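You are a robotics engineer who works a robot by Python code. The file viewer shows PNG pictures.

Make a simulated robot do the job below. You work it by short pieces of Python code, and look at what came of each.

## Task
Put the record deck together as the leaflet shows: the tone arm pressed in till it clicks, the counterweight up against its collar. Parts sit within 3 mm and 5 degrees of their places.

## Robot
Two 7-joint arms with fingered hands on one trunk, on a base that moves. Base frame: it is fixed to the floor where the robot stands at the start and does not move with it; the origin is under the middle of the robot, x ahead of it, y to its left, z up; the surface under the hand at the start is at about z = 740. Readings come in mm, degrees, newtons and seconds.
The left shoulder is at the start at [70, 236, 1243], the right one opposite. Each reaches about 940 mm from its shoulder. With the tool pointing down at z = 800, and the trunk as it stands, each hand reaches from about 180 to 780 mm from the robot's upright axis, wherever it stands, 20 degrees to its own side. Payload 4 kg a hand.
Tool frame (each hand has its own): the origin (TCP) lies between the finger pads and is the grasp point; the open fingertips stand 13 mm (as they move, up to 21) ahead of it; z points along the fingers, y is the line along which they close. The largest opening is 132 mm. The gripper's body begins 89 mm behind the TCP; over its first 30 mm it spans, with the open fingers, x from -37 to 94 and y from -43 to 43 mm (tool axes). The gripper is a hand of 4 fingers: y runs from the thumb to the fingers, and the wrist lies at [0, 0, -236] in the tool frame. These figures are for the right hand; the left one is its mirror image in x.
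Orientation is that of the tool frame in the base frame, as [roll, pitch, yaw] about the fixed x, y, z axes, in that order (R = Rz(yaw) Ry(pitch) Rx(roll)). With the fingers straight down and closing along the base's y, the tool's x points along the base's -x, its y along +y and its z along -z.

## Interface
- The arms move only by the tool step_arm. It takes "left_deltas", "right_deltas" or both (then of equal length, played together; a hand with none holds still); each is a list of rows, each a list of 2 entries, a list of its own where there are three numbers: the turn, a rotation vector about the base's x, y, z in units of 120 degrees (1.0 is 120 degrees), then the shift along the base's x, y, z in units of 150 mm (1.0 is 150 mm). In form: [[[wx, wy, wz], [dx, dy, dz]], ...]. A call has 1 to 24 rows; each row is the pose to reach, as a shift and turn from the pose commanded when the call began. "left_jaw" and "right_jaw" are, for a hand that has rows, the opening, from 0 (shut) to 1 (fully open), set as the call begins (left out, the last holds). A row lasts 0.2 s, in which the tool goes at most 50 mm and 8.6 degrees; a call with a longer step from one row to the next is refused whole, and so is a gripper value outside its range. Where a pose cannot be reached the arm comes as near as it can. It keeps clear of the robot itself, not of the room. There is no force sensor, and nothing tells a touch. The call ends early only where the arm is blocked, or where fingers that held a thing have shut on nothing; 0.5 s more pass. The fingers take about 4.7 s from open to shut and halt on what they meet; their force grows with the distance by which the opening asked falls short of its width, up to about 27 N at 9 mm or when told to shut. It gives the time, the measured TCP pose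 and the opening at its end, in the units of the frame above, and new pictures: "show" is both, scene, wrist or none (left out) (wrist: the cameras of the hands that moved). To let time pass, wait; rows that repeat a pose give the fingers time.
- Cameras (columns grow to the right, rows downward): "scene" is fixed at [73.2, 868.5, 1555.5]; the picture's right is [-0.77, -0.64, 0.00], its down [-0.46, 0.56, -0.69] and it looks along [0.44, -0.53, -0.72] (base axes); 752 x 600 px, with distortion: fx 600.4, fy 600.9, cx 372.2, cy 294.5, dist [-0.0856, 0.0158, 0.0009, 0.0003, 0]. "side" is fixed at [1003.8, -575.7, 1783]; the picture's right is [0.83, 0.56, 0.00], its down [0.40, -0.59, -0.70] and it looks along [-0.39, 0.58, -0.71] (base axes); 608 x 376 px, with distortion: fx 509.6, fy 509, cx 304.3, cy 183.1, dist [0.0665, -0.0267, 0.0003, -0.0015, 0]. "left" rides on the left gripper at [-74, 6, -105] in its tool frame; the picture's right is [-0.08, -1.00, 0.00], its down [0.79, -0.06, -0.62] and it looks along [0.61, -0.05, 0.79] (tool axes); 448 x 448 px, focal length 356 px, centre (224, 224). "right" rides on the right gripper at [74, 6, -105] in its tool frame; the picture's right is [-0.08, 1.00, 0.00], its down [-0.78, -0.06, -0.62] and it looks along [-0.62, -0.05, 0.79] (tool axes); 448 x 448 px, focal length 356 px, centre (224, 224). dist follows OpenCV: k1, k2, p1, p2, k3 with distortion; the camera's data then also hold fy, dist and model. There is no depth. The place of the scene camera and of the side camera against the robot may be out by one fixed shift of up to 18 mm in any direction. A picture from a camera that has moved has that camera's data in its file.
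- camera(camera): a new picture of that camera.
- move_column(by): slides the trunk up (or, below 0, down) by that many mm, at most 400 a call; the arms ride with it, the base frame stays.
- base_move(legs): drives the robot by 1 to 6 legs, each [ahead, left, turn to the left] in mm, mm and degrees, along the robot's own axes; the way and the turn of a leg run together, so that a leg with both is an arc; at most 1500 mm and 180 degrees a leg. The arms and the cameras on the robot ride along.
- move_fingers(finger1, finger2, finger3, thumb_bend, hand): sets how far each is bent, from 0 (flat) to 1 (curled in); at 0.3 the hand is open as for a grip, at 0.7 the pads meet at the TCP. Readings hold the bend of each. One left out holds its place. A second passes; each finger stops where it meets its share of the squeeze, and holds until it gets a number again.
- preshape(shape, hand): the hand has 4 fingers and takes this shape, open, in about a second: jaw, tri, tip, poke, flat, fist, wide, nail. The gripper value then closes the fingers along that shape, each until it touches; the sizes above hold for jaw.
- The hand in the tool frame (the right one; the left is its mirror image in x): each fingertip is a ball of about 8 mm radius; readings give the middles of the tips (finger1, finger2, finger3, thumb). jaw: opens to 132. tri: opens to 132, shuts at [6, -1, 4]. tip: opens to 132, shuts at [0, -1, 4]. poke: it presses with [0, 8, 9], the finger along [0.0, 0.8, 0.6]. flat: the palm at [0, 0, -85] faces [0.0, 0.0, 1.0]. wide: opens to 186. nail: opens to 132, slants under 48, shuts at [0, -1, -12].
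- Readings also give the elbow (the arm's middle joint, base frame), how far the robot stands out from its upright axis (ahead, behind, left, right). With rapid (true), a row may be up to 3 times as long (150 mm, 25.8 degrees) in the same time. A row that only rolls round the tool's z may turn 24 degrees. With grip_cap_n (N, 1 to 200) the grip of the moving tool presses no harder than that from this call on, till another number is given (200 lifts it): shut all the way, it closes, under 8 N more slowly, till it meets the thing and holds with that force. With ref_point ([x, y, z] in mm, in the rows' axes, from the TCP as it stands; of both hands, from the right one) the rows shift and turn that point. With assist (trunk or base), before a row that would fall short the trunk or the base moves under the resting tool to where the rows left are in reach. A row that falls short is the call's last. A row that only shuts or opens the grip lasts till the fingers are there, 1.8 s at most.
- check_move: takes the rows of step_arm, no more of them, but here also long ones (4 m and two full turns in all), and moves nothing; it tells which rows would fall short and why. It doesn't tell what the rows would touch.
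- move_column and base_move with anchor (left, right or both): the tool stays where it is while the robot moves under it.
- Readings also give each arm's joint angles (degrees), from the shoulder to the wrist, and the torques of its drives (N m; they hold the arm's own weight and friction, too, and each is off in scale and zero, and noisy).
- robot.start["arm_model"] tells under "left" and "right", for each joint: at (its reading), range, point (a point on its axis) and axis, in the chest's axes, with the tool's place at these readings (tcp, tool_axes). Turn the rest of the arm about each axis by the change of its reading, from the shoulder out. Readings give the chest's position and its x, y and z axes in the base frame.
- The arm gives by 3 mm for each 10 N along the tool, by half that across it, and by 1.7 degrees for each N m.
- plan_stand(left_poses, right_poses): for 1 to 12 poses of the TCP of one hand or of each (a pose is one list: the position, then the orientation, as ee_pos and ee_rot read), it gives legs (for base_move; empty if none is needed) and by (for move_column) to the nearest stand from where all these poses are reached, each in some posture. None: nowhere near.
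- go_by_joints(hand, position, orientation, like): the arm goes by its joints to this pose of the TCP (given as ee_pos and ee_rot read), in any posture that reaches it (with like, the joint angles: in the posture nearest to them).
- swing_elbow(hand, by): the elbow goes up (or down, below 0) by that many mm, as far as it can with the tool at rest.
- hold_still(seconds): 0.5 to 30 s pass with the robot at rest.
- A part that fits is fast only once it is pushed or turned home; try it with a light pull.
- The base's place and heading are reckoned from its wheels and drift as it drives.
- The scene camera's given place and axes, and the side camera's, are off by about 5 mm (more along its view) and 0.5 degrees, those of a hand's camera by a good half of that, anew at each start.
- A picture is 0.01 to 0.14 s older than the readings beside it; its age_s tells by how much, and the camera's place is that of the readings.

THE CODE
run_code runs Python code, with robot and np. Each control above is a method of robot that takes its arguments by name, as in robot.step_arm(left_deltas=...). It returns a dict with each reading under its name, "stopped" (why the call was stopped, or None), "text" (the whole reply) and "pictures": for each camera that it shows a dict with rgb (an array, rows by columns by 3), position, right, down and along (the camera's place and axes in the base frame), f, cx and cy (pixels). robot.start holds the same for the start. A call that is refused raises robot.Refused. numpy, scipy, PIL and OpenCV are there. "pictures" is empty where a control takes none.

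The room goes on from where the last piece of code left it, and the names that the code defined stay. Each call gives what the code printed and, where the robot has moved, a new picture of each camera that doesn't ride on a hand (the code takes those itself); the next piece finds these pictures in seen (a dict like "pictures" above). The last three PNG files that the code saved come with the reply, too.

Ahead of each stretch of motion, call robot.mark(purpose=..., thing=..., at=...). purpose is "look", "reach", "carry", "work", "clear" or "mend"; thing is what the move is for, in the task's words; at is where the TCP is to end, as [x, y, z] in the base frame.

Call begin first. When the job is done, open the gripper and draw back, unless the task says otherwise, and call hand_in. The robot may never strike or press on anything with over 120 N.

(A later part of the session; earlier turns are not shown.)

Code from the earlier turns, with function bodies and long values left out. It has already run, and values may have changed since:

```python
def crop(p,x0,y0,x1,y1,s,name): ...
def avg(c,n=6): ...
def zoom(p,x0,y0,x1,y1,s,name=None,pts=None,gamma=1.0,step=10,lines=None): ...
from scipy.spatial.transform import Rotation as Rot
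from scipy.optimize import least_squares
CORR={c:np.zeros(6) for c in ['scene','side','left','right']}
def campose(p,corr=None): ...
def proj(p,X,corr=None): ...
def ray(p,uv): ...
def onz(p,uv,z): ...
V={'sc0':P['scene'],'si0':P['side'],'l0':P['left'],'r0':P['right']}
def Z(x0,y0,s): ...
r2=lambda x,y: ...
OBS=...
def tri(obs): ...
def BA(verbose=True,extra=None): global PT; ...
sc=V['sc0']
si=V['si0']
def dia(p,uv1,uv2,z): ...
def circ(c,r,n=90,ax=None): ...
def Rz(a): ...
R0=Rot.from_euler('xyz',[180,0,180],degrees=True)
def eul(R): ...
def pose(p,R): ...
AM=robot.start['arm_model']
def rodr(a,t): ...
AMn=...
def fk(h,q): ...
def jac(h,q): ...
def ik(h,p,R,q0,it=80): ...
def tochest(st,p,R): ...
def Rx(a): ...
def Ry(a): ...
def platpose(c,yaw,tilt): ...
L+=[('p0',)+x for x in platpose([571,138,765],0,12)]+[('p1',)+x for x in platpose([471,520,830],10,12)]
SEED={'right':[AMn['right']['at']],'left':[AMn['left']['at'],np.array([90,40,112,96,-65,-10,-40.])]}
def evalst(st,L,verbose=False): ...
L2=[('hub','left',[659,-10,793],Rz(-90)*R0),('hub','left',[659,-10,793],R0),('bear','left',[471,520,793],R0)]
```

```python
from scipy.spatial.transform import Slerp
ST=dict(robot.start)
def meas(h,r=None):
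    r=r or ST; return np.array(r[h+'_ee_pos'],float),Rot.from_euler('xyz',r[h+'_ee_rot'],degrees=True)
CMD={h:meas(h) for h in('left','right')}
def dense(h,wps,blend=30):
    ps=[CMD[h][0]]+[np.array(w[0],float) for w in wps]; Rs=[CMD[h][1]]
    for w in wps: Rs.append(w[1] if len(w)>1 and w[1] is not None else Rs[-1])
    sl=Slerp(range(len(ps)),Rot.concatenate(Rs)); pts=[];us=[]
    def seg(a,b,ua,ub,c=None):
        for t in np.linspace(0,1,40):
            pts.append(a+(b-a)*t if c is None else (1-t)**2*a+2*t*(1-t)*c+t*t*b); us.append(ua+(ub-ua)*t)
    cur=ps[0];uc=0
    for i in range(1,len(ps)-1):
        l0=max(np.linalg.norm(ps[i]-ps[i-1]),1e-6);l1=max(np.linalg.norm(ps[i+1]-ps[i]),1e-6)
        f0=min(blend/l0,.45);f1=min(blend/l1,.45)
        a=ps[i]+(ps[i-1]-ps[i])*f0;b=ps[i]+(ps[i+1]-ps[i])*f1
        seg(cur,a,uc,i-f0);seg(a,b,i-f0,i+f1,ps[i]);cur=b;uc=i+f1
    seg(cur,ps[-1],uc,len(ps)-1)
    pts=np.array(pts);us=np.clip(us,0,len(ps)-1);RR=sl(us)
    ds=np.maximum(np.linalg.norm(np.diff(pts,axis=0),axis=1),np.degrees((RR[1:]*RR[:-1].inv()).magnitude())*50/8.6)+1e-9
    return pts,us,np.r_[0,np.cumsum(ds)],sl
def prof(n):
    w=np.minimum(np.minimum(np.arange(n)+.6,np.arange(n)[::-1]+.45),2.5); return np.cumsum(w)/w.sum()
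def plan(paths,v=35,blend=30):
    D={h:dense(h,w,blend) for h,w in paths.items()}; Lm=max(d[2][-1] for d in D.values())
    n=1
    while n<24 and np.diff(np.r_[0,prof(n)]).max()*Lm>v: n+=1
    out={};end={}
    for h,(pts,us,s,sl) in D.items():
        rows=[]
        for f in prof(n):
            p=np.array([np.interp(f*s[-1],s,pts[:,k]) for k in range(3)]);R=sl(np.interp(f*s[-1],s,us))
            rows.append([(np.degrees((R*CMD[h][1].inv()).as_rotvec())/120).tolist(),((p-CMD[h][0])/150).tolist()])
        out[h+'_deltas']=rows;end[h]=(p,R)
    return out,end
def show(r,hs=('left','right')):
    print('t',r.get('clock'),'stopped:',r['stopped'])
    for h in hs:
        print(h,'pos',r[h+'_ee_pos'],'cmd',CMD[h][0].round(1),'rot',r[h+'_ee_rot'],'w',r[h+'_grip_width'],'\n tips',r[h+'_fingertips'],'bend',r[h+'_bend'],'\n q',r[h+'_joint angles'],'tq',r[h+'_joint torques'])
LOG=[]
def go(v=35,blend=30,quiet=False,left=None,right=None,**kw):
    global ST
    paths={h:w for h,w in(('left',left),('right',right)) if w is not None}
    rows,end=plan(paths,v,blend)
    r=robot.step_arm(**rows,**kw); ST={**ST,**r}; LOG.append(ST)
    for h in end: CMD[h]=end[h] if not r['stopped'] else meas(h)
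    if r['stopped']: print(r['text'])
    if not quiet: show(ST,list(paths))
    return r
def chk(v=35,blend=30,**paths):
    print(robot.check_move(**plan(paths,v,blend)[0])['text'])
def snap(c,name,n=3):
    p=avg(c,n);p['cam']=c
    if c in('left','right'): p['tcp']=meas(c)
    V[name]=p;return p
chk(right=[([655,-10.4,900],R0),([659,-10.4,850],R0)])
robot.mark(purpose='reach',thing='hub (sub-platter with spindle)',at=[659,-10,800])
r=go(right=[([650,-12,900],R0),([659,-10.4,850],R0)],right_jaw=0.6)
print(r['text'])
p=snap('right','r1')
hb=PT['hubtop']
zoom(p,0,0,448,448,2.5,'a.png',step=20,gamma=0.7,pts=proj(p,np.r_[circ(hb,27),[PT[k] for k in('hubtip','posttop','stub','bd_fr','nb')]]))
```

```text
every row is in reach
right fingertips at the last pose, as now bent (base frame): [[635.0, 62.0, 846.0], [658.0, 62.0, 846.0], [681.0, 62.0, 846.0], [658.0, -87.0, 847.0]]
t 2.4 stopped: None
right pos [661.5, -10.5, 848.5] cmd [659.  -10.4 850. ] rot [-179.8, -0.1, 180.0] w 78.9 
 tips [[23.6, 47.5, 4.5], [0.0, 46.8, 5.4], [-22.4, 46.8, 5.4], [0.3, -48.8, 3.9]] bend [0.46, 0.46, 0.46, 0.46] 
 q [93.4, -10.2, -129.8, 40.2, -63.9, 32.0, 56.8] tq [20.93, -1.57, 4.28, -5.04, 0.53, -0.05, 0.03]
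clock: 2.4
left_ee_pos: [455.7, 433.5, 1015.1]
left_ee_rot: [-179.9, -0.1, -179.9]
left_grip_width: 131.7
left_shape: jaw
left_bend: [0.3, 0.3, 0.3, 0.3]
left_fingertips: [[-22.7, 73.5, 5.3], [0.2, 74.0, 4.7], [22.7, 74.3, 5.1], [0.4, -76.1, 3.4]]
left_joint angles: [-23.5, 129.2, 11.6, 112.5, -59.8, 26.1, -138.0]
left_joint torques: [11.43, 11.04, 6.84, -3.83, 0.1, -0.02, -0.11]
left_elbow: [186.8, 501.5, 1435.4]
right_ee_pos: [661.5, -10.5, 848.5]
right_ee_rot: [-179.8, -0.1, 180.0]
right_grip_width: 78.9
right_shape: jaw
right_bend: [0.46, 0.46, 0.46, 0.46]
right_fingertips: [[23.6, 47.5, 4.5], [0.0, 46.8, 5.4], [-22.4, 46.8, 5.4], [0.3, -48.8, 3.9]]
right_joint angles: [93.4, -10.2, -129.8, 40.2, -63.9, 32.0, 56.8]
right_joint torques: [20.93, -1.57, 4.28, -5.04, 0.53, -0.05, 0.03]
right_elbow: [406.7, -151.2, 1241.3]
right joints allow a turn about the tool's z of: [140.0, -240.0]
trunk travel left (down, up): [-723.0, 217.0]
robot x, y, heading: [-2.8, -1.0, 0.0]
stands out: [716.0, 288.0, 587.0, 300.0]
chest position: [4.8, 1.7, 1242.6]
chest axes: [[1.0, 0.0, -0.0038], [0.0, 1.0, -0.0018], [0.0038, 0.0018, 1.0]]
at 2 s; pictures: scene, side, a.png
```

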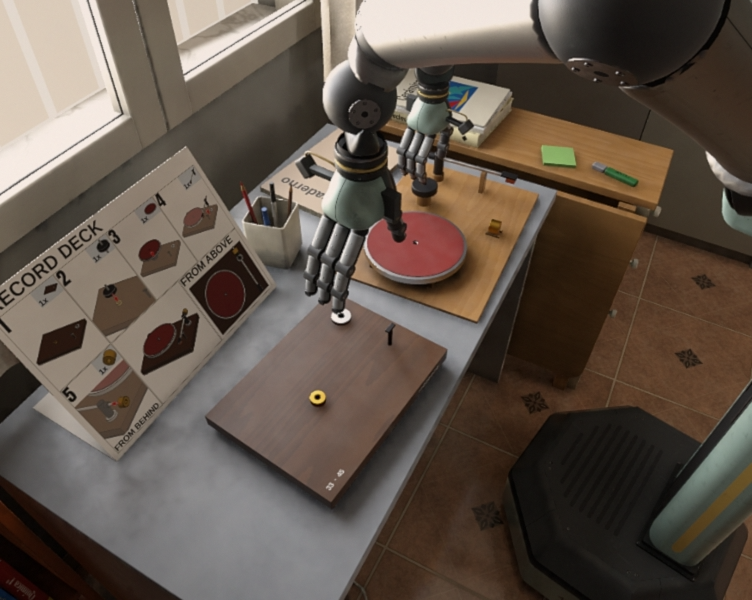

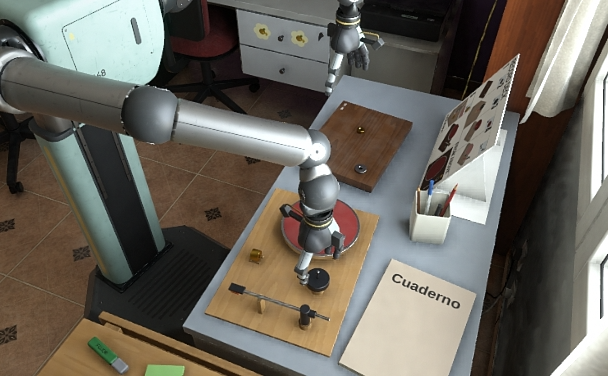

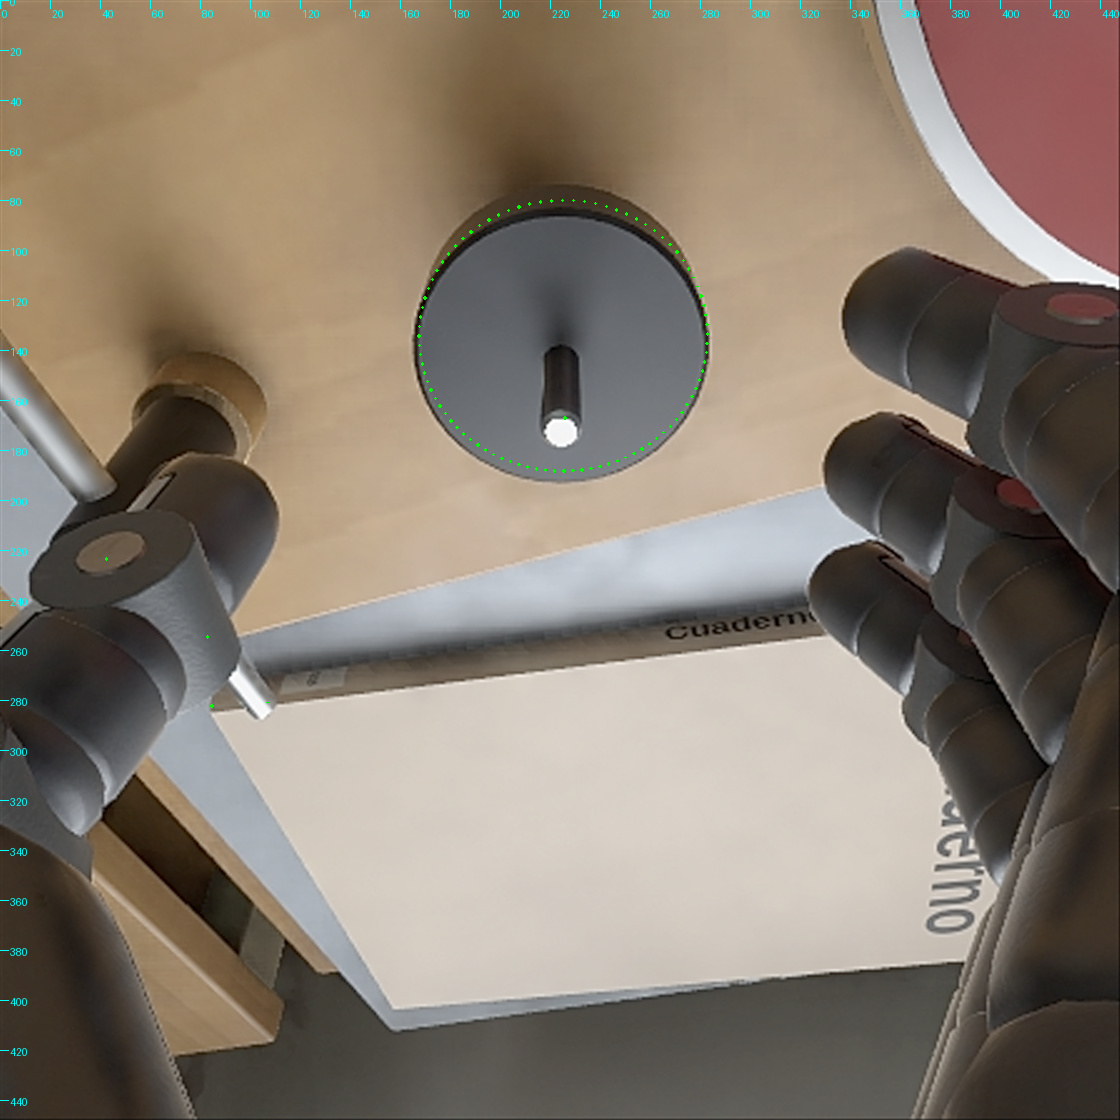

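```python
for k in('r0','r1'):
    print(k,V[k]['position'],V[k]['right'].tolist(),V[k]['along'].tolist())
print(robot.start['pictures']['right']['position'])
def fkworld(h,r):
    p,R,_,_=fk(h,np.array(r[h+'_joint angles'])); C=np.array(r['chest axes']).T
    return C@p+r['chest position'],Rot.from_matrix(C@R)
for rr in (robot.start,ST): 
    p_,R_=fkworld('right',rr); print(p_,np.round(eul(R_),2),rr['right_ee_pos'],rr['right_ee_rot'])
rr=robot.camera(camera='right'); print(rr.keys(), rr['pictures']['right']['position'])
print(robot.check_move(right_deltas=[[[0,0,0],[0,0,0]]])['text'])
print(robot.check_move(right_deltas=[[[0,0,0],[0,0,0]]])['text'])
p=snap('right','r1b')
print(np.abs(V['r1']['rgb'].astype(int)-p['rgb']).mean())
zoom(p,150,60,300,210,7,'a.png',gamma=0.7)
zoom(p,0,120,170,300,6,'b.png',gamma=0.7)
```

```text
r0 [ 446.4  -29.5 1117.3] [0.0765, 0.9971, -0.003] [0.6133, -0.0494, -0.7883]
r1 [587.4  -5.5 955.5] [0.0774, 0.997, -0.0024] [0.612, -0.0494, -0.7893]
[ 446.4  -29.5 1117.3]
[ 517.08  -37.54 1012.82] [-179.96    0.18 -179.95] [520.0, -35.6, 1010.4] [-179.9, 0.0, 180.0]
[658.67 -13.81 851.96] [-179.87    0.07 -179.98] [661.5, -10.5, 848.5] [-179.8, -0.1, 180.0]
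dict_keys(['stopped', 'text', 'taken', 'pictures']) [587.4  -5.5 955.5]
every row is in reach
right fingertips at the last pose, as now bent (base frame): [[635.0, 35.0, 846.0], [658.0, 35.0, 846.0], [681.0, 35.0, 846.0], [658.0, -61.0, 847.0]]
every row is in reach
right fingertips at the last pose, as now bent (base frame): [[635.0, 35.0, 846.0], [658.0, 35.0, 846.0], [681.0, 35.0, 846.0], [658.0, -61.0, 847.0]]
3.2124804023171767
at 2 s; pictures: scene, side, a.png, b.png
```

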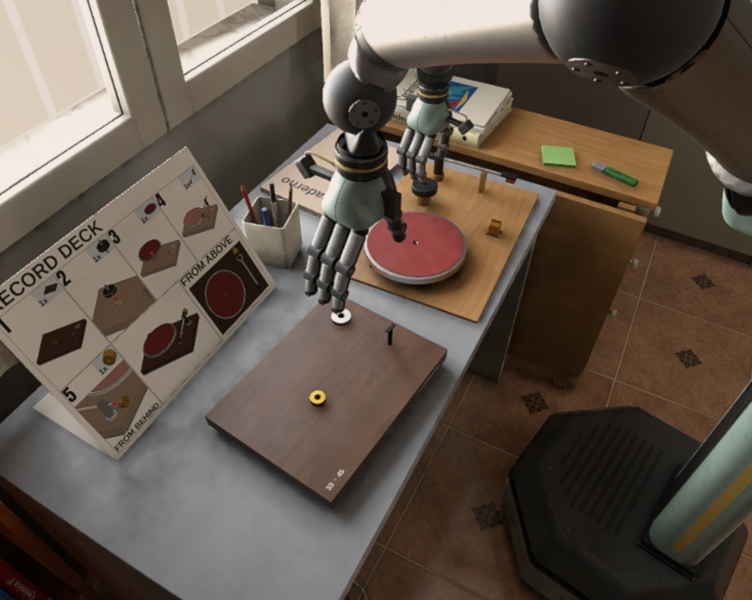

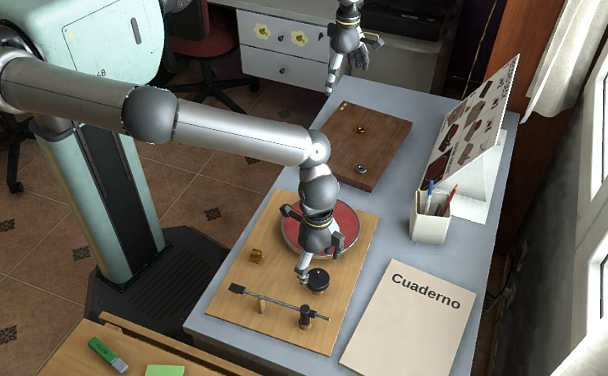

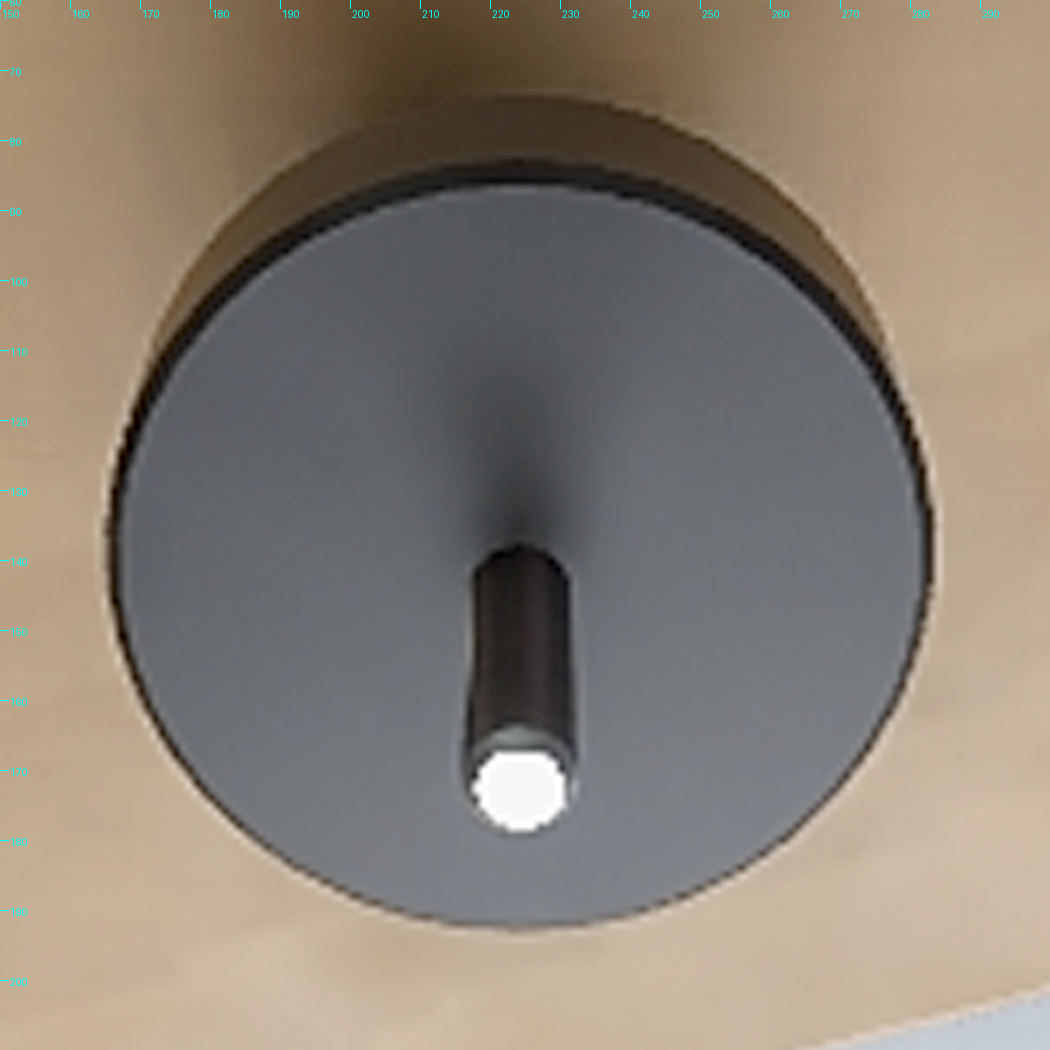

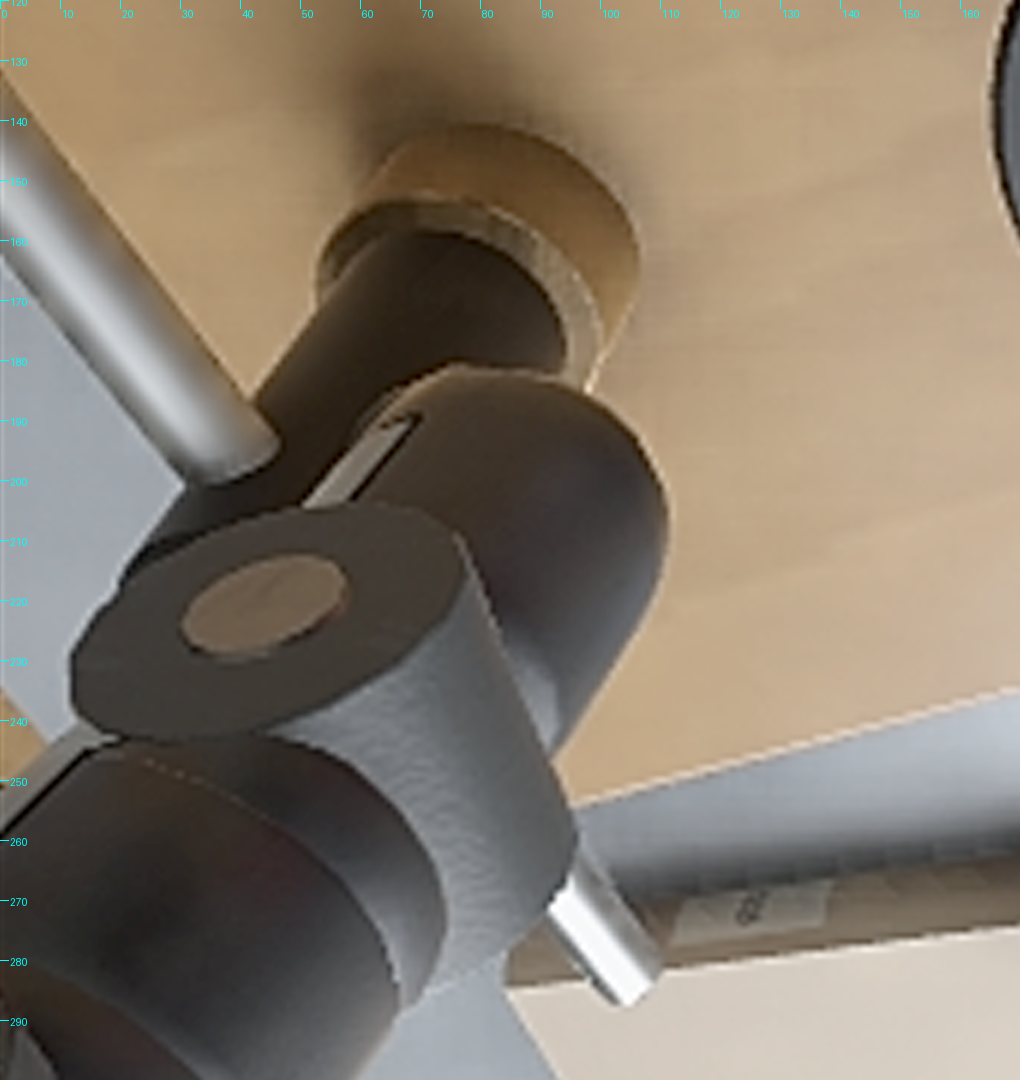

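```python
OBS['hubtop']['r1']=(224.5,144.2);OBS['hubtip']['r1']=(224.3,172.5);OBS['stub']['r1']=(105,282.5);OBS['nb']['r1']=(84.5,284.6)
OBS['nb2']={'r1':(393/2.5,1008/2.5),'r0':r2(400,693)}
OBS['tb']={'r1':(394/2.5,1031/2.5),'r0':r2(394,713)}
BA()
def sph(p,c,r,n=40):
    t=campose(p)[1]; d=np.array(c)-t; D=np.linalg.norm(d)
    return circ(t+d*(1-r*r/D/D),r*np.sqrt(1-r*r/D/D),n,d)
tp,tR=meas('right')
tips=[tp+tR.apply(t) for t in [[23,47,5],[0,47,5],[-23,47,5],[0,-48.8,4]]]
p=V['r1']
zoom(p,0,0,448,320,3,'a.png',step=20,gamma=0.6,pts=proj(p,np.concatenate([circ(PT['hubtop'],27)]+[sph(p,t,8.3) for t in tips])))
```

```text
bear [472.77 519.84 783.68] {'sc0': (0.3, 0.0), 'si0': (-0.1, -0.1), 'l0': (-0.4, -0.5)}
sock [556.34 372.69 782.69] {'sc0': (-0.1, -0.0), 'si0': (-0.2, 0.0)}
rest [456.52 363.77 818.08] {'sc0': (-0.1, 0.1), 'si0': (0.3, 0.1), 'l0': (0.3, 0.5)}
pl_nr [376.86 310.47 773.56] {'sc0': (0.1, -0.0), 'si0': (-0.1, -0.1), 'l0': (-0.1, -0.4)}
pl_nl [347.11 628.41 773.61] {'sc0': (-0.1, 0.0), 'si0': (-0.2, 0.1)}
pl_fl [585.81 651.25 773.48] {'sc0': (0.0, -0.0), 'si0': (0.1, -0.2)}
dot [364.61 600.64 773.59] {'sc0': (-0.0, -0.0), 'si0': (0.0, 0.2), 'l0': (-0.1, 0.2)}
bd_nl [382.41 204.46 746.14] {'sc0': (-0.0, -0.0), 'si0': (0.2, -0.2), 'l0': (0.4, 0.4)}
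bd_nr [ 479.65 -203.04  746.33] {'sc0': (0.4, 0.2), 'si0': (-0.2, -0.1), 'r0': (0.3, 0.9)}
bd_fr [ 771.28 -132.2   746.53] {'sc0': (-0.0, 0.2), 'si0': (0.2, 0.1), 'r0': (-0.4, -0.6)}
plat [572.07 137.51 781.94] {'sc0': (0.1, 0.0), 'si0': (0.1, 0.1), 'r0': (0.2, 0.1)}
hubtop [660.17 -11.16 796.78] {'sc0': (-0.1, 0.1), 'si0': (0.1, -0.1), 'r0': (-0.1, 0.8), 'r1': (-0.1, -0.3)}
hubtip [661.19 -11.22 821.4 ] {'sc0': (-0.3, -0.2), 'si0': (-0.2, 0.2), 'r0': (0.0, 0.4), 'r1': (0.1, -0.3)}
posttop [ 687.13 -102.06  817.03] {'sc0': (0.2, 0.2), 'si0': (-0.0, 0.1), 'r0': (0.2, 0.6)}
stub [741.08 -89.34 805.11] {'sc0': (0.2, -0.2), 'si0': (0.1, 0.1), 'r0': (-0.5, -1.1), 'r1': (0.5, 0.4)}
head [ 530.28 -140.08  810.47] {'sc0': (-0.5, 0.2), 'si0': (-0.1, -0.2), 'r0': (-0.6, -0.0)}
head2 [ 516.78 -152.53  809.64] {'sc0': (0.0, -0.2), 'si0': (0.1, 0.1), 'r0': (0.2, -0.3)}
nb [ 795.4  -136.39  753.93] {'sc0': (-0.3, -0.2), 'si0': (0.0, -0.1), 'r0': (-0.2, -0.0), 'r1': (-0.1, -0.4)}
nb2 [ 995.61 -115.02  756.91] {'r1': (-0.1, -0.1), 'r0': (0.1, 0.1)}
tb [1051.46 -127.88  741.94] {'r1': (-0.2, -0.2), 'r0': (0.3, 0.2)}
{'scene': array([ 0.65, -2.41,  3.22,  0.12, -0.3 , -0.05]), 'side': array([ 4.21, -2.03, -3.24, -0.32, -0.15,  0.13]), 'left': array([ 0.17,  1.4 , -3.58, -0.03, -0.02,  0.21]), 'right': array([ 0.12, -3.22,  2.14, -0.29, -0.07,  0.06])}
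at 2 s; pictures: a.png
```

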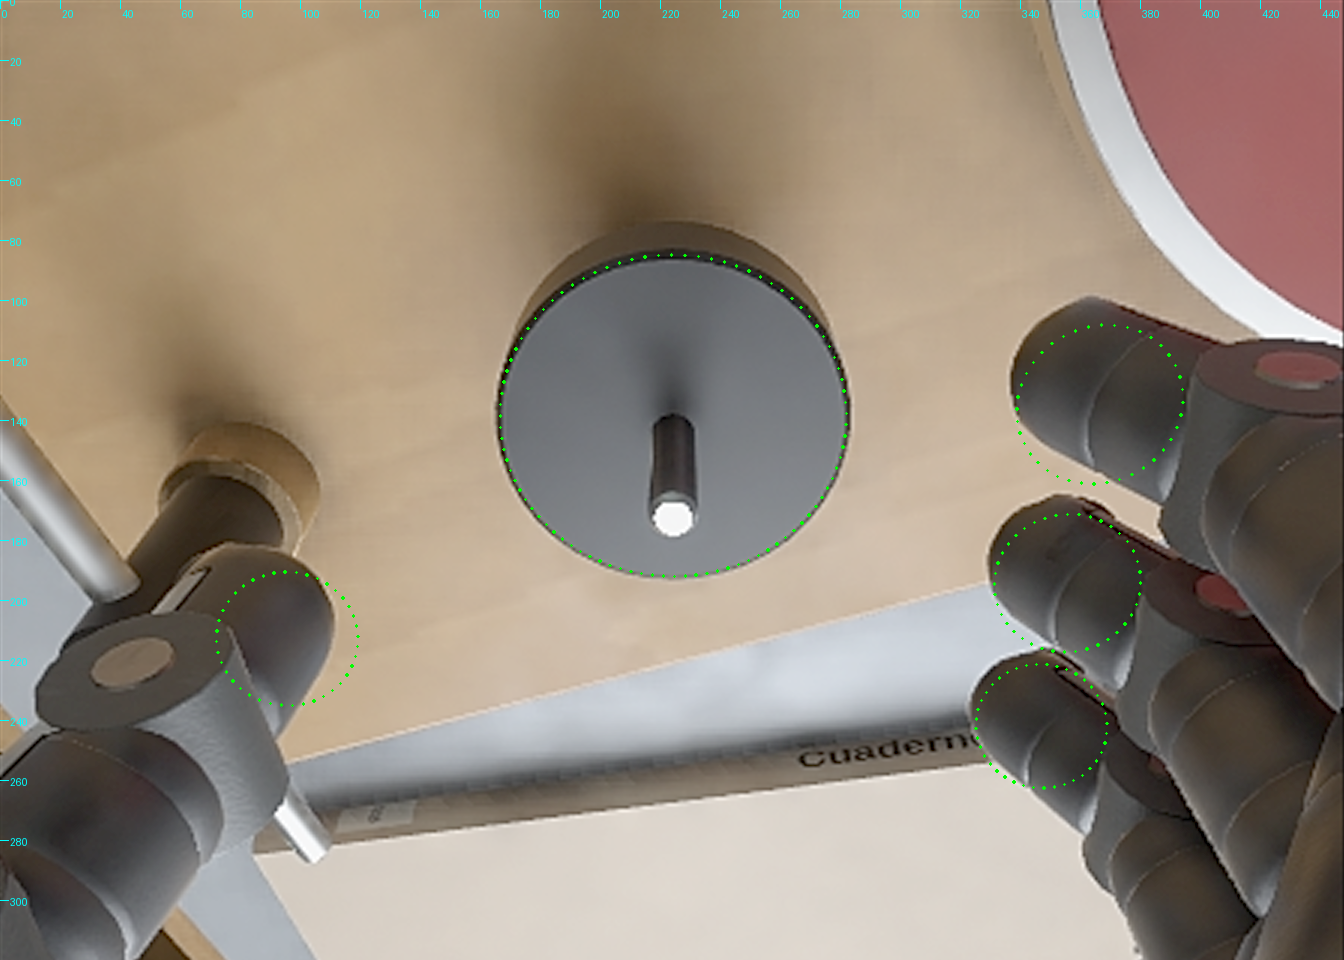

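```python
from scipy.ndimage import map_coordinates,gaussian_filter
def edges(p,uv,nrm,w=5,thr=2.0,chan=None):
    if 'sm' not in p: p['sm']=gaussian_filter(255*(p['rgb']/255.)**0.8,(0.6,0.6,0))
    s=np.arange(-w,w+.01,.25); Q=uv[:,None,:]+nrm[:,None,:]*s[None,:,None]
    I=np.stack([map_coordinates(p['sm'][...,k],[Q[...,1],Q[...,0]],order=1,mode='nearest') for k in range(3)],-1)
    I=gaussian_filter(I,(0,2,0))
    G=np.gradient(I,axis=1)*4
    g=np.linalg.norm(G,axis=-1) if chan is None else G@np.array(chan,float)
    i=g.argmax(1); ok=(g.max(1)>thr)&(i>0)&(i<len(s)-1)
    H_,W_=p['rgb'].shape[:2]; ok&=(uv[:,0]>2)&(uv[:,0]<W_-3)&(uv[:,1]>2)&(uv[:,1]<H_-3)
    return uv+nrm*s[i][:,None],ok
def normals(uv,closed=True):
    t=np.roll(uv,-1,0)-np.roll(uv,1,0) if closed else np.gradient(uv,axis=0)
    n=np.c_[t[:,1],-t[:,0]]; n/=np.linalg.norm(n,axis=1)[:,None]
    if closed and ((uv-uv.mean(0))*n).sum()<0: n=-n
    return n
def efit(fun,x0,ws=(6,3,2),prior=None,fs=0.4):
    # fun(x)-> list of dict(p,uv,mask(uv,n),closed,chan)
    x=np.array(x0,float)
    for w in ws:
        T=[]
        for c in fun(x):
            n=normals(c['uv'],c.get('closed',True)); e,ok=edges(c['p'],c['uv'],n,w*c.get('w',1),chan=c.get('chan'))
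            if c.get('mask') is not None: ok&=c['mask'](c['uv'],n)
            T.append((e,n,ok))
        def res(x):
            r=[(((c['uv']-e)*n).sum(1))[ok] for c,(e,n,ok) in zip(fun(x),T)]
            return np.concatenate(r+([np.array(prior(x))] if prior else []))
        s=least_squares(res,x,loss='cauchy',f_scale=fs*max(1,w/2)); x=s.x
    print('efit n',len(s.fun),'median abs',np.median(np.abs(s.fun)).round(2))
    return x
V['r0']['tcp']=meas('right',robot.start);V['l0']['tcp']=meas('left',robot.start)
def tipfun(views):
    def fun(x):
        out=[]
        for v,yf,yt in views:
            p=V[v];tp,tR=p['tcp'];corr=np.r_[x[:3],CORR[p['cam']][3:]]
            t=campose(p,corr)[1]
            for k,c in enumerate([[23,yf,5],[0,yf,5],[-23,yf,5],[0,yt,4]]):
                r=x[3] if k<3 else x[4]; C=tp+tR.apply(c); d=C-t;D=np.linalg.norm(d)
                uv=proj(p,circ(t+d*(1-r*r/D/D),r*np.sqrt(1-r*r/D/D),60,d),corr)
                dr=proj(p,C+tR.apply([0,-np.sign(c[1])*1.5,5]),corr)[0]-proj(p,C,corr)[0];dr/=np.linalg.norm(dr)
                out.append(dict(p=p,uv=uv,mask=lambda uv,n,dr=dr:n@dr>0.15))
        return out
    return fun
f=tipfun([('r0',74,-75.6),('r1',47.2,-48.9)])
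x=efit(f,[0.8,-0.5,0,8.3,9.3],ws=(6,4,2,2));print(x)
xr_=x
pts=np.concatenate([c['uv'] for c in f(x)[4:]])
zoom(V['r1'],0,60,448,320,3,'a.png',step=20,gamma=0.6,pts=pts)
zoom(V['r0'],0,60,448,320,3,'b.png',step=20,gamma=0.6,pts=np.concatenate([c['uv'] for c in f(x)[:4]]))
f=tipfun([('l0',74,-75.6)])
xl_=efit(f,[0,0,0,x[3],x[4]],ws=(8,5,3,2),prior=lambda y:(y[3:]-x[3:])*10);print(xl_)
zoom(V['l0'],0,60,448,320,3,'c.png',step=20,gamma=0.6,pts=np.concatenate([c['uv'] for c in f(xl_)]))
```

```text
efit n 208 median abs 0.55
[ 2.49 -1.63  6.77  8.19  9.27]
efit n 109 median abs 0.43
[ 0.16  0.81 -6.45  7.61  7.87]
at 2 s; pictures: a.png, b.png, c.png
```

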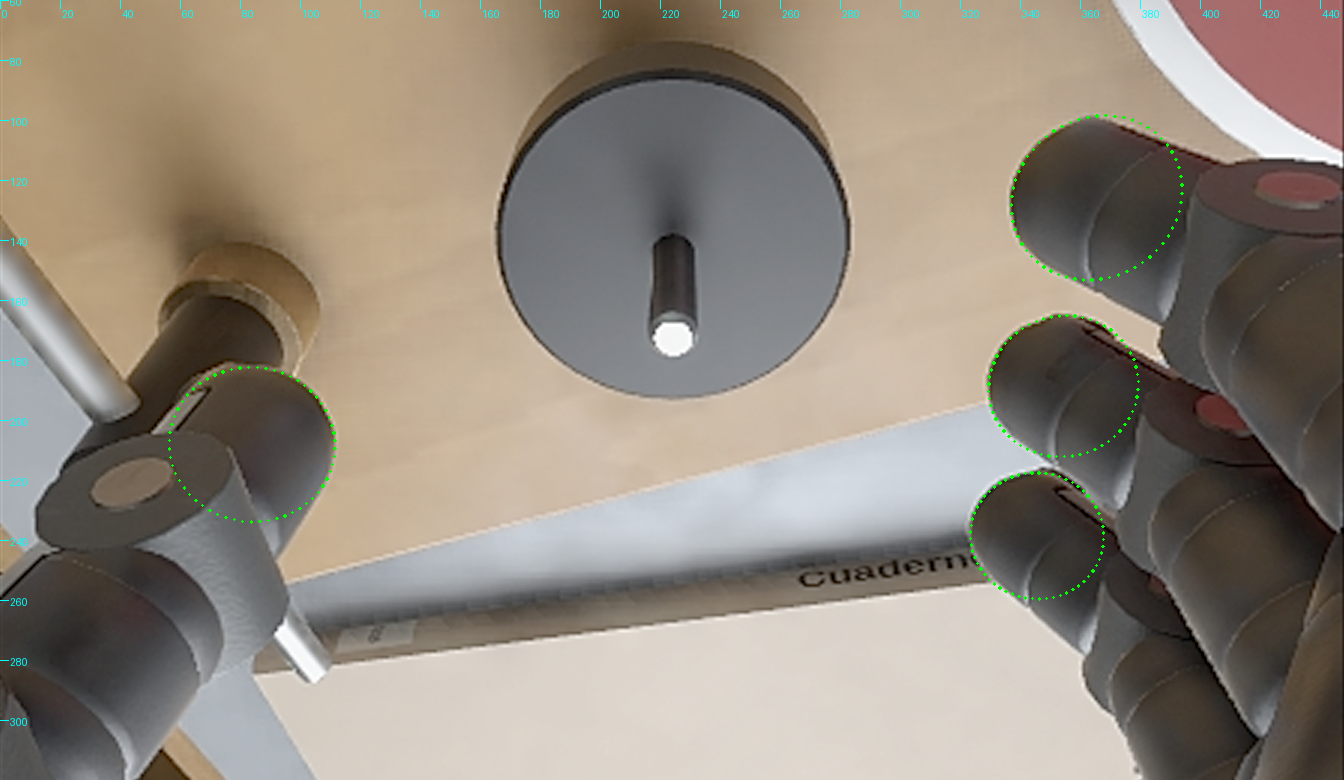

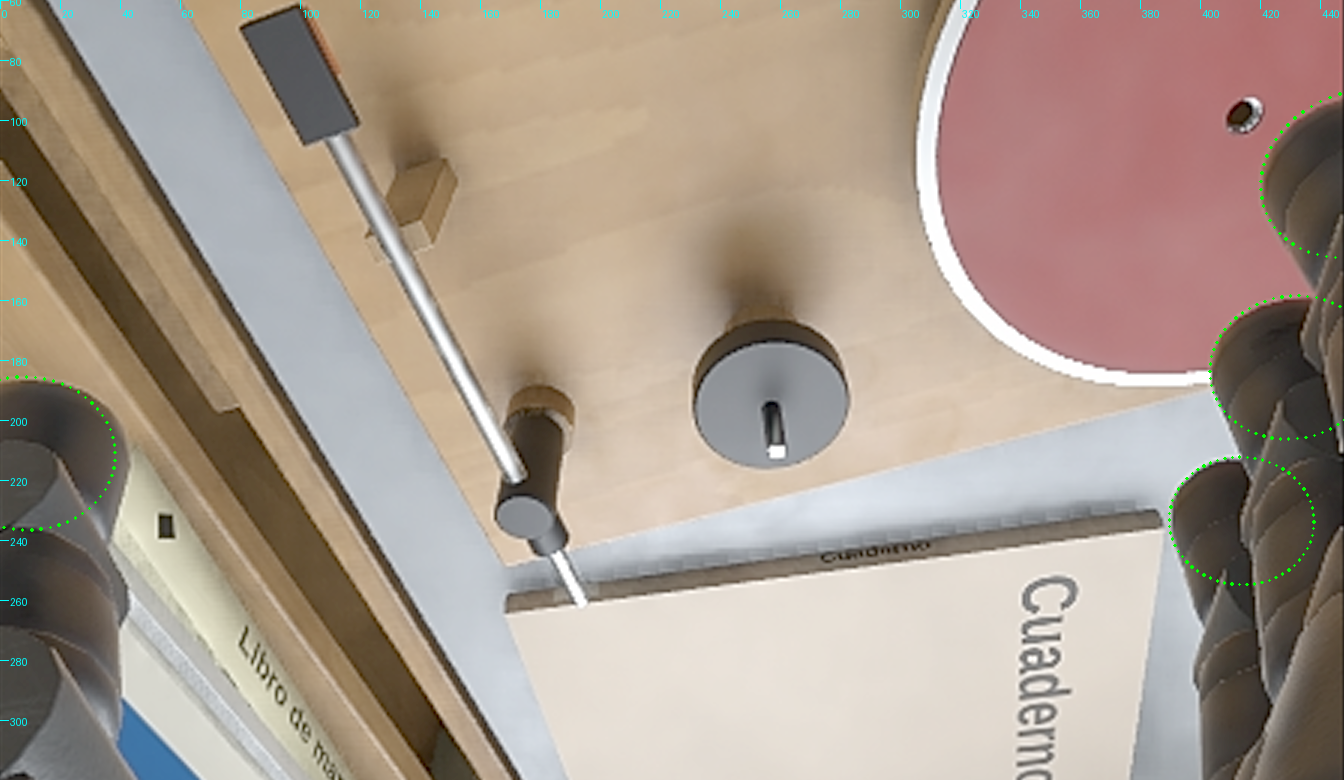

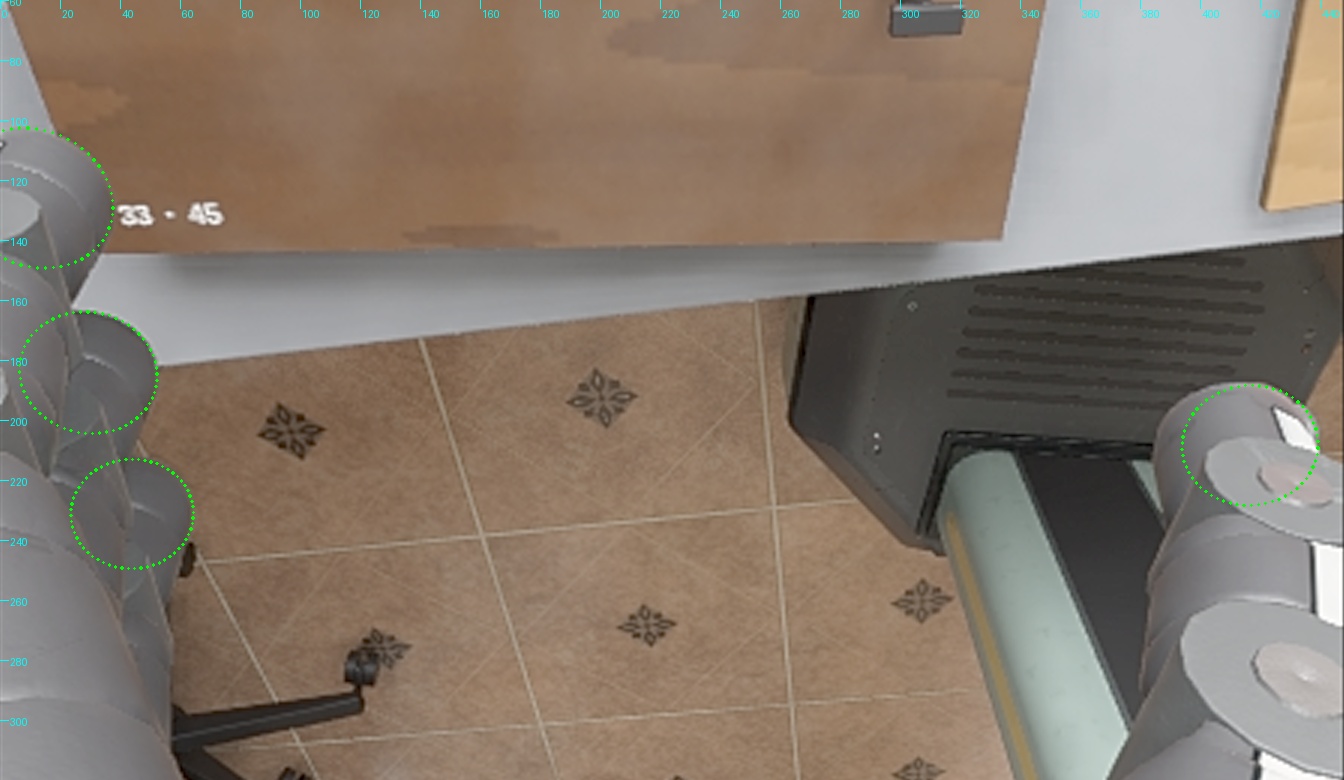

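```python
f=tipfun([('l0',74,-75.6)])
xl_=efit(lambda y:f(np.r_[y,8.2,9.3]),[1,0.8,-7],ws=(6,4,3,2));print(xl_)
zoom(V['l0'],0,60,448,320,3,'c.png',step=20,gamma=0.6,pts=np.concatenate([c['uv'] for c in f(np.r_[xl_,8.2,9.3])]))
# tool-fixed anchor: where TCP-ish point is in each camera's frame
ANCH={}
for c,v,xx in(('right','r1',xr_),('left','l0',xl_)):
    R,t=campose(V[v],np.r_[xx[:3],CORR[c][3:]]); ANCH[c]=(v,(V[v]['tcp'][0]-t)@R)
_campose=campose
def BA(verbose=True,extra=None,sv=0.5):
    global PT
    names=list(OBS); cams=list(CORR)
    x0=np.r_[np.concatenate([CORR[c] for c in cams]),np.concatenate([tri(OBS[n]) for n in names])]
    def f(x,rep=False):
        C={c:x[6*i:6*i+6] for i,c in enumerate(cams)}; X=x[24:].reshape(-1,3); r=[]
        for n,p in zip(names,X):
            e={v:(proj(V[v],p,C[V[v]['cam']])[0]-uv) for v,uv in OBS[n].items()}
            for v in e: r+=list(e[v]/(0.3 if V[v]['cam'] in('scene','side') else 0.8))
            if rep: print(n,p,{v:tuple(np.round(e[v],1).tolist()) for v in e})
        for c in cams:
            s=(11,0.5) if c in('scene','side') else (np.array([3,3,6]),0.3)
            r+=list(C[c][:3]/s[0])+list(C[c][3:]/s[1])
        for c,(v,a) in ANCH.items():
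            R,t=campose(V[v],C[c]); r+=list(((V[v]['tcp'][0]-t)@R-a)/[.5,.5,1.2])
        D=dict(zip(names,X))
        r+=[(D['bd_nl'][2]-D['bd_nr'][2])/.5,(D['bd_fr'][2]-D['bd_nr'][2])/.5,(D['pl_nl'][2]-D['pl_nr'][2])/.5,(D['pl_fl'][2]-D['pl_nr'][2])/.5,(D['dot'][2]-D['pl_nr'][2])/.5]
        if extra: r+=extra(D,C)
        return np.array(r)
    s=least_squares(f,x0,loss='soft_l1',f_scale=2)
    for i,c in enumerate(cams): CORR[c]=s.x[6*i:6*i+6]
    PT=dict(zip(names,s.x[24:].reshape(-1,3)))
    if verbose: f(s.x,True); print(CORR)
BA()
```

```text
efit n 107 median abs 0.49
[ 1.6   0.66 -8.16]
bear [476.13 519.62 785.27] {'sc0': (0.1, 0.0), 'si0': (-0.0, -0.1), 'l0': (-0.1, -0.5)}
sock [559.28 372.97 784.03] {'sc0': (-0.1, -0.0), 'si0': (-0.2, 0.0)}
rest [459.88 363.49 819.42] {'sc0': (0.0, -0.0), 'si0': (0.3, 0.1), 'l0': (-0.0, 0.4)}
pl_nr [380.57 310.61 775.23] {'sc0': (0.0, -0.2), 'si0': (-0.2, -0.2), 'l0': (-0.5, -0.5)}
pl_nl [350.66 627.43 775.31] {'sc0': (-0.1, 0.0), 'si0': (-0.2, 0.1)}
pl_fl [588.52 650.64 775.13] {'sc0': (0.1, -0.0), 'si0': (0.1, -0.1)}
dot [368.   600.01 775.46] {'sc0': (-0.1, 0.1), 'si0': (0.1, 0.1), 'l0': (0.6, 0.0)}
bd_nl [386.19 204.59 746.91] {'sc0': (0.0, -0.0), 'si0': (0.1, 0.0), 'l0': (-0.1, 0.2)}
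bd_nr [ 483.68 -200.26  746.93] {'sc0': (0.2, 0.1), 'si0': (-0.1, -0.2), 'r0': (0.1, 1.0)}
bd_fr [ 773.55 -129.4   747.06] {'sc0': (0.0, 0.0), 'si0': (0.2, 0.0), 'r0': (-0.4, -0.6)}
plat [575.12 138.6  782.7 ] {'sc0': (0.2, 0.0), 'si0': (0.1, 0.2), 'r0': (0.5, 0.3)}
hubtop [662.87  -9.16 797.24] {'sc0': (-0.0, 0.1), 'si0': (0.1, -0.0), 'r0': (0.0, 0.9), 'r1': (-0.1, -0.3)}
hubtip [663.76  -9.15 821.68] {'sc0': (-0.2, -0.1), 'si0': (-0.3, 0.1), 'r0': (0.2, 0.4), 'r1': (0.2, -0.3)}
posttop [689.9  -99.53 817.31] {'sc0': (0.2, 0.1), 'si0': (0.0, 0.0), 'r0': (0.3, 0.8)}
stub [743.45 -86.56 804.96] {'sc0': (0.2, -0.1), 'si0': (0.1, 0.1), 'r0': (-0.2, -1.3), 'r1': (0.4, 0.5)}
head [ 533.74 -137.78  810.8 ] {'sc0': (-0.5, 0.2), 'si0': (-0.1, -0.2), 'r0': (-1.1, 0.0)}
head2 [ 520.24 -149.94  809.88] {'sc0': (-0.0, -0.1), 'si0': (0.1, 0.1), 'r0': (-0.0, -0.5)}
nb [ 797.62 -133.45  753.9 ] {'sc0': (-0.2, -0.1), 'si0': (0.0, -0.1), 'r0': (-0.1, -0.3), 'r1': (-0.4, -0.4)}
nb2 [1000.08 -112.83  755.29] {'r1': (-0.0, -0.0), 'r0': (0.1, 0.1)}
tb [1056.03 -125.65  740.36] {'r1': (-0.2, -0.1), 'r0': (0.3, 0.2)}
{'scene': array([-1.07, -8.17,  6.66, -0.09, -0.35, -0.1 ]), 'side': array([ 6.81, -0.52,  0.94, -0.27, -0.12,  0.02]), 'left': array([ 1.79,  0.89, -7.21,  0.12, -0.15,  0.08]), 'right': array([ 2.28, -1.66,  5.73, -0.35, -0.04,  0.  ])}
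at 2 s; pictures: c.png
```

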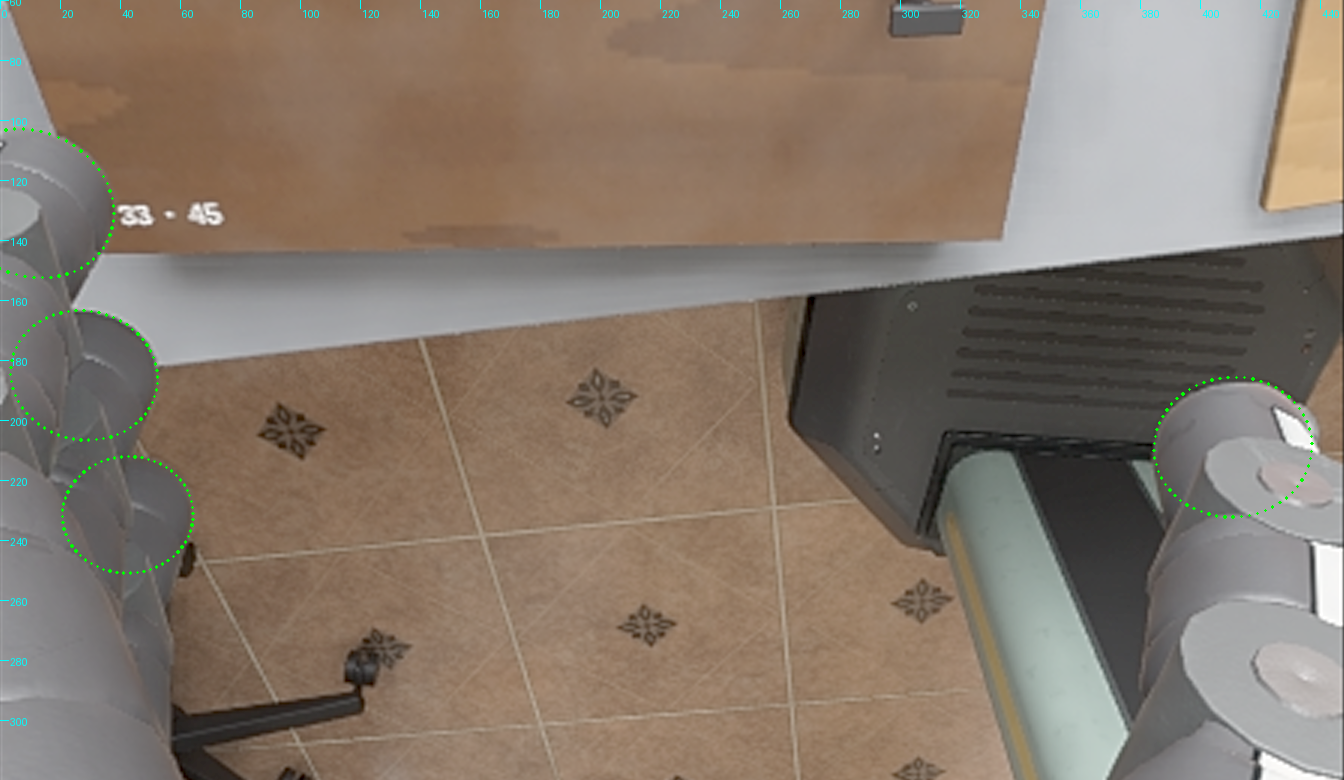

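```python
def sync(*hs):
    for h in hs: CMD[h]=meas(h)
sync('right')
robot.mark(purpose='reach',thing='hub (sub-platter with spindle)',at=[663,-9,795])
go(v=18,right=[([662.6,-8.8,795],R0)])
p=snap('right','r2')
def hubfun(views):
    def fun(x):
        ax=[x[3],x[4],1]
        return [dict(p=V[v],uv=proj(V[v],circ(x[:3],x[5],90,ax)),mask=lambda uv,n:n[:,1]<0.1,chan=[-1,-1,-1]) for v in views]
    return fun
zoom(p,0,0,448,448,2.5,'a.png',step=20,gamma=0.7,pts=proj(p,np.r_[circ(PT['hubtop'],26.3),[PT[k] for k in('hubtop','hubtip','posttop','stub','bd_fr','nb','nb2','tb')]]))
```

```text
t 4.7 stopped: None
right pos [661.0, -12.0, 797.9] cmd [662.6  -8.8 795. ] rot [179.9, 0.1, -180.0] w 78.9 
 tips [[23.6, 47.5, 4.5], [0.0, 46.8, 5.4], [-22.4, 46.8, 5.4], [0.3, -48.8, 3.9]] bend [0.46, 0.46, 0.46, 0.46] 
 q [87.0, -12.6, -132.8, 33.8, -60.3, 31.7, 56.3] tq [20.27, -1.76, 4.37, -4.9, 0.33, -0.19, 0.17]
at 5 s; pictures: scene, side, a.png
```

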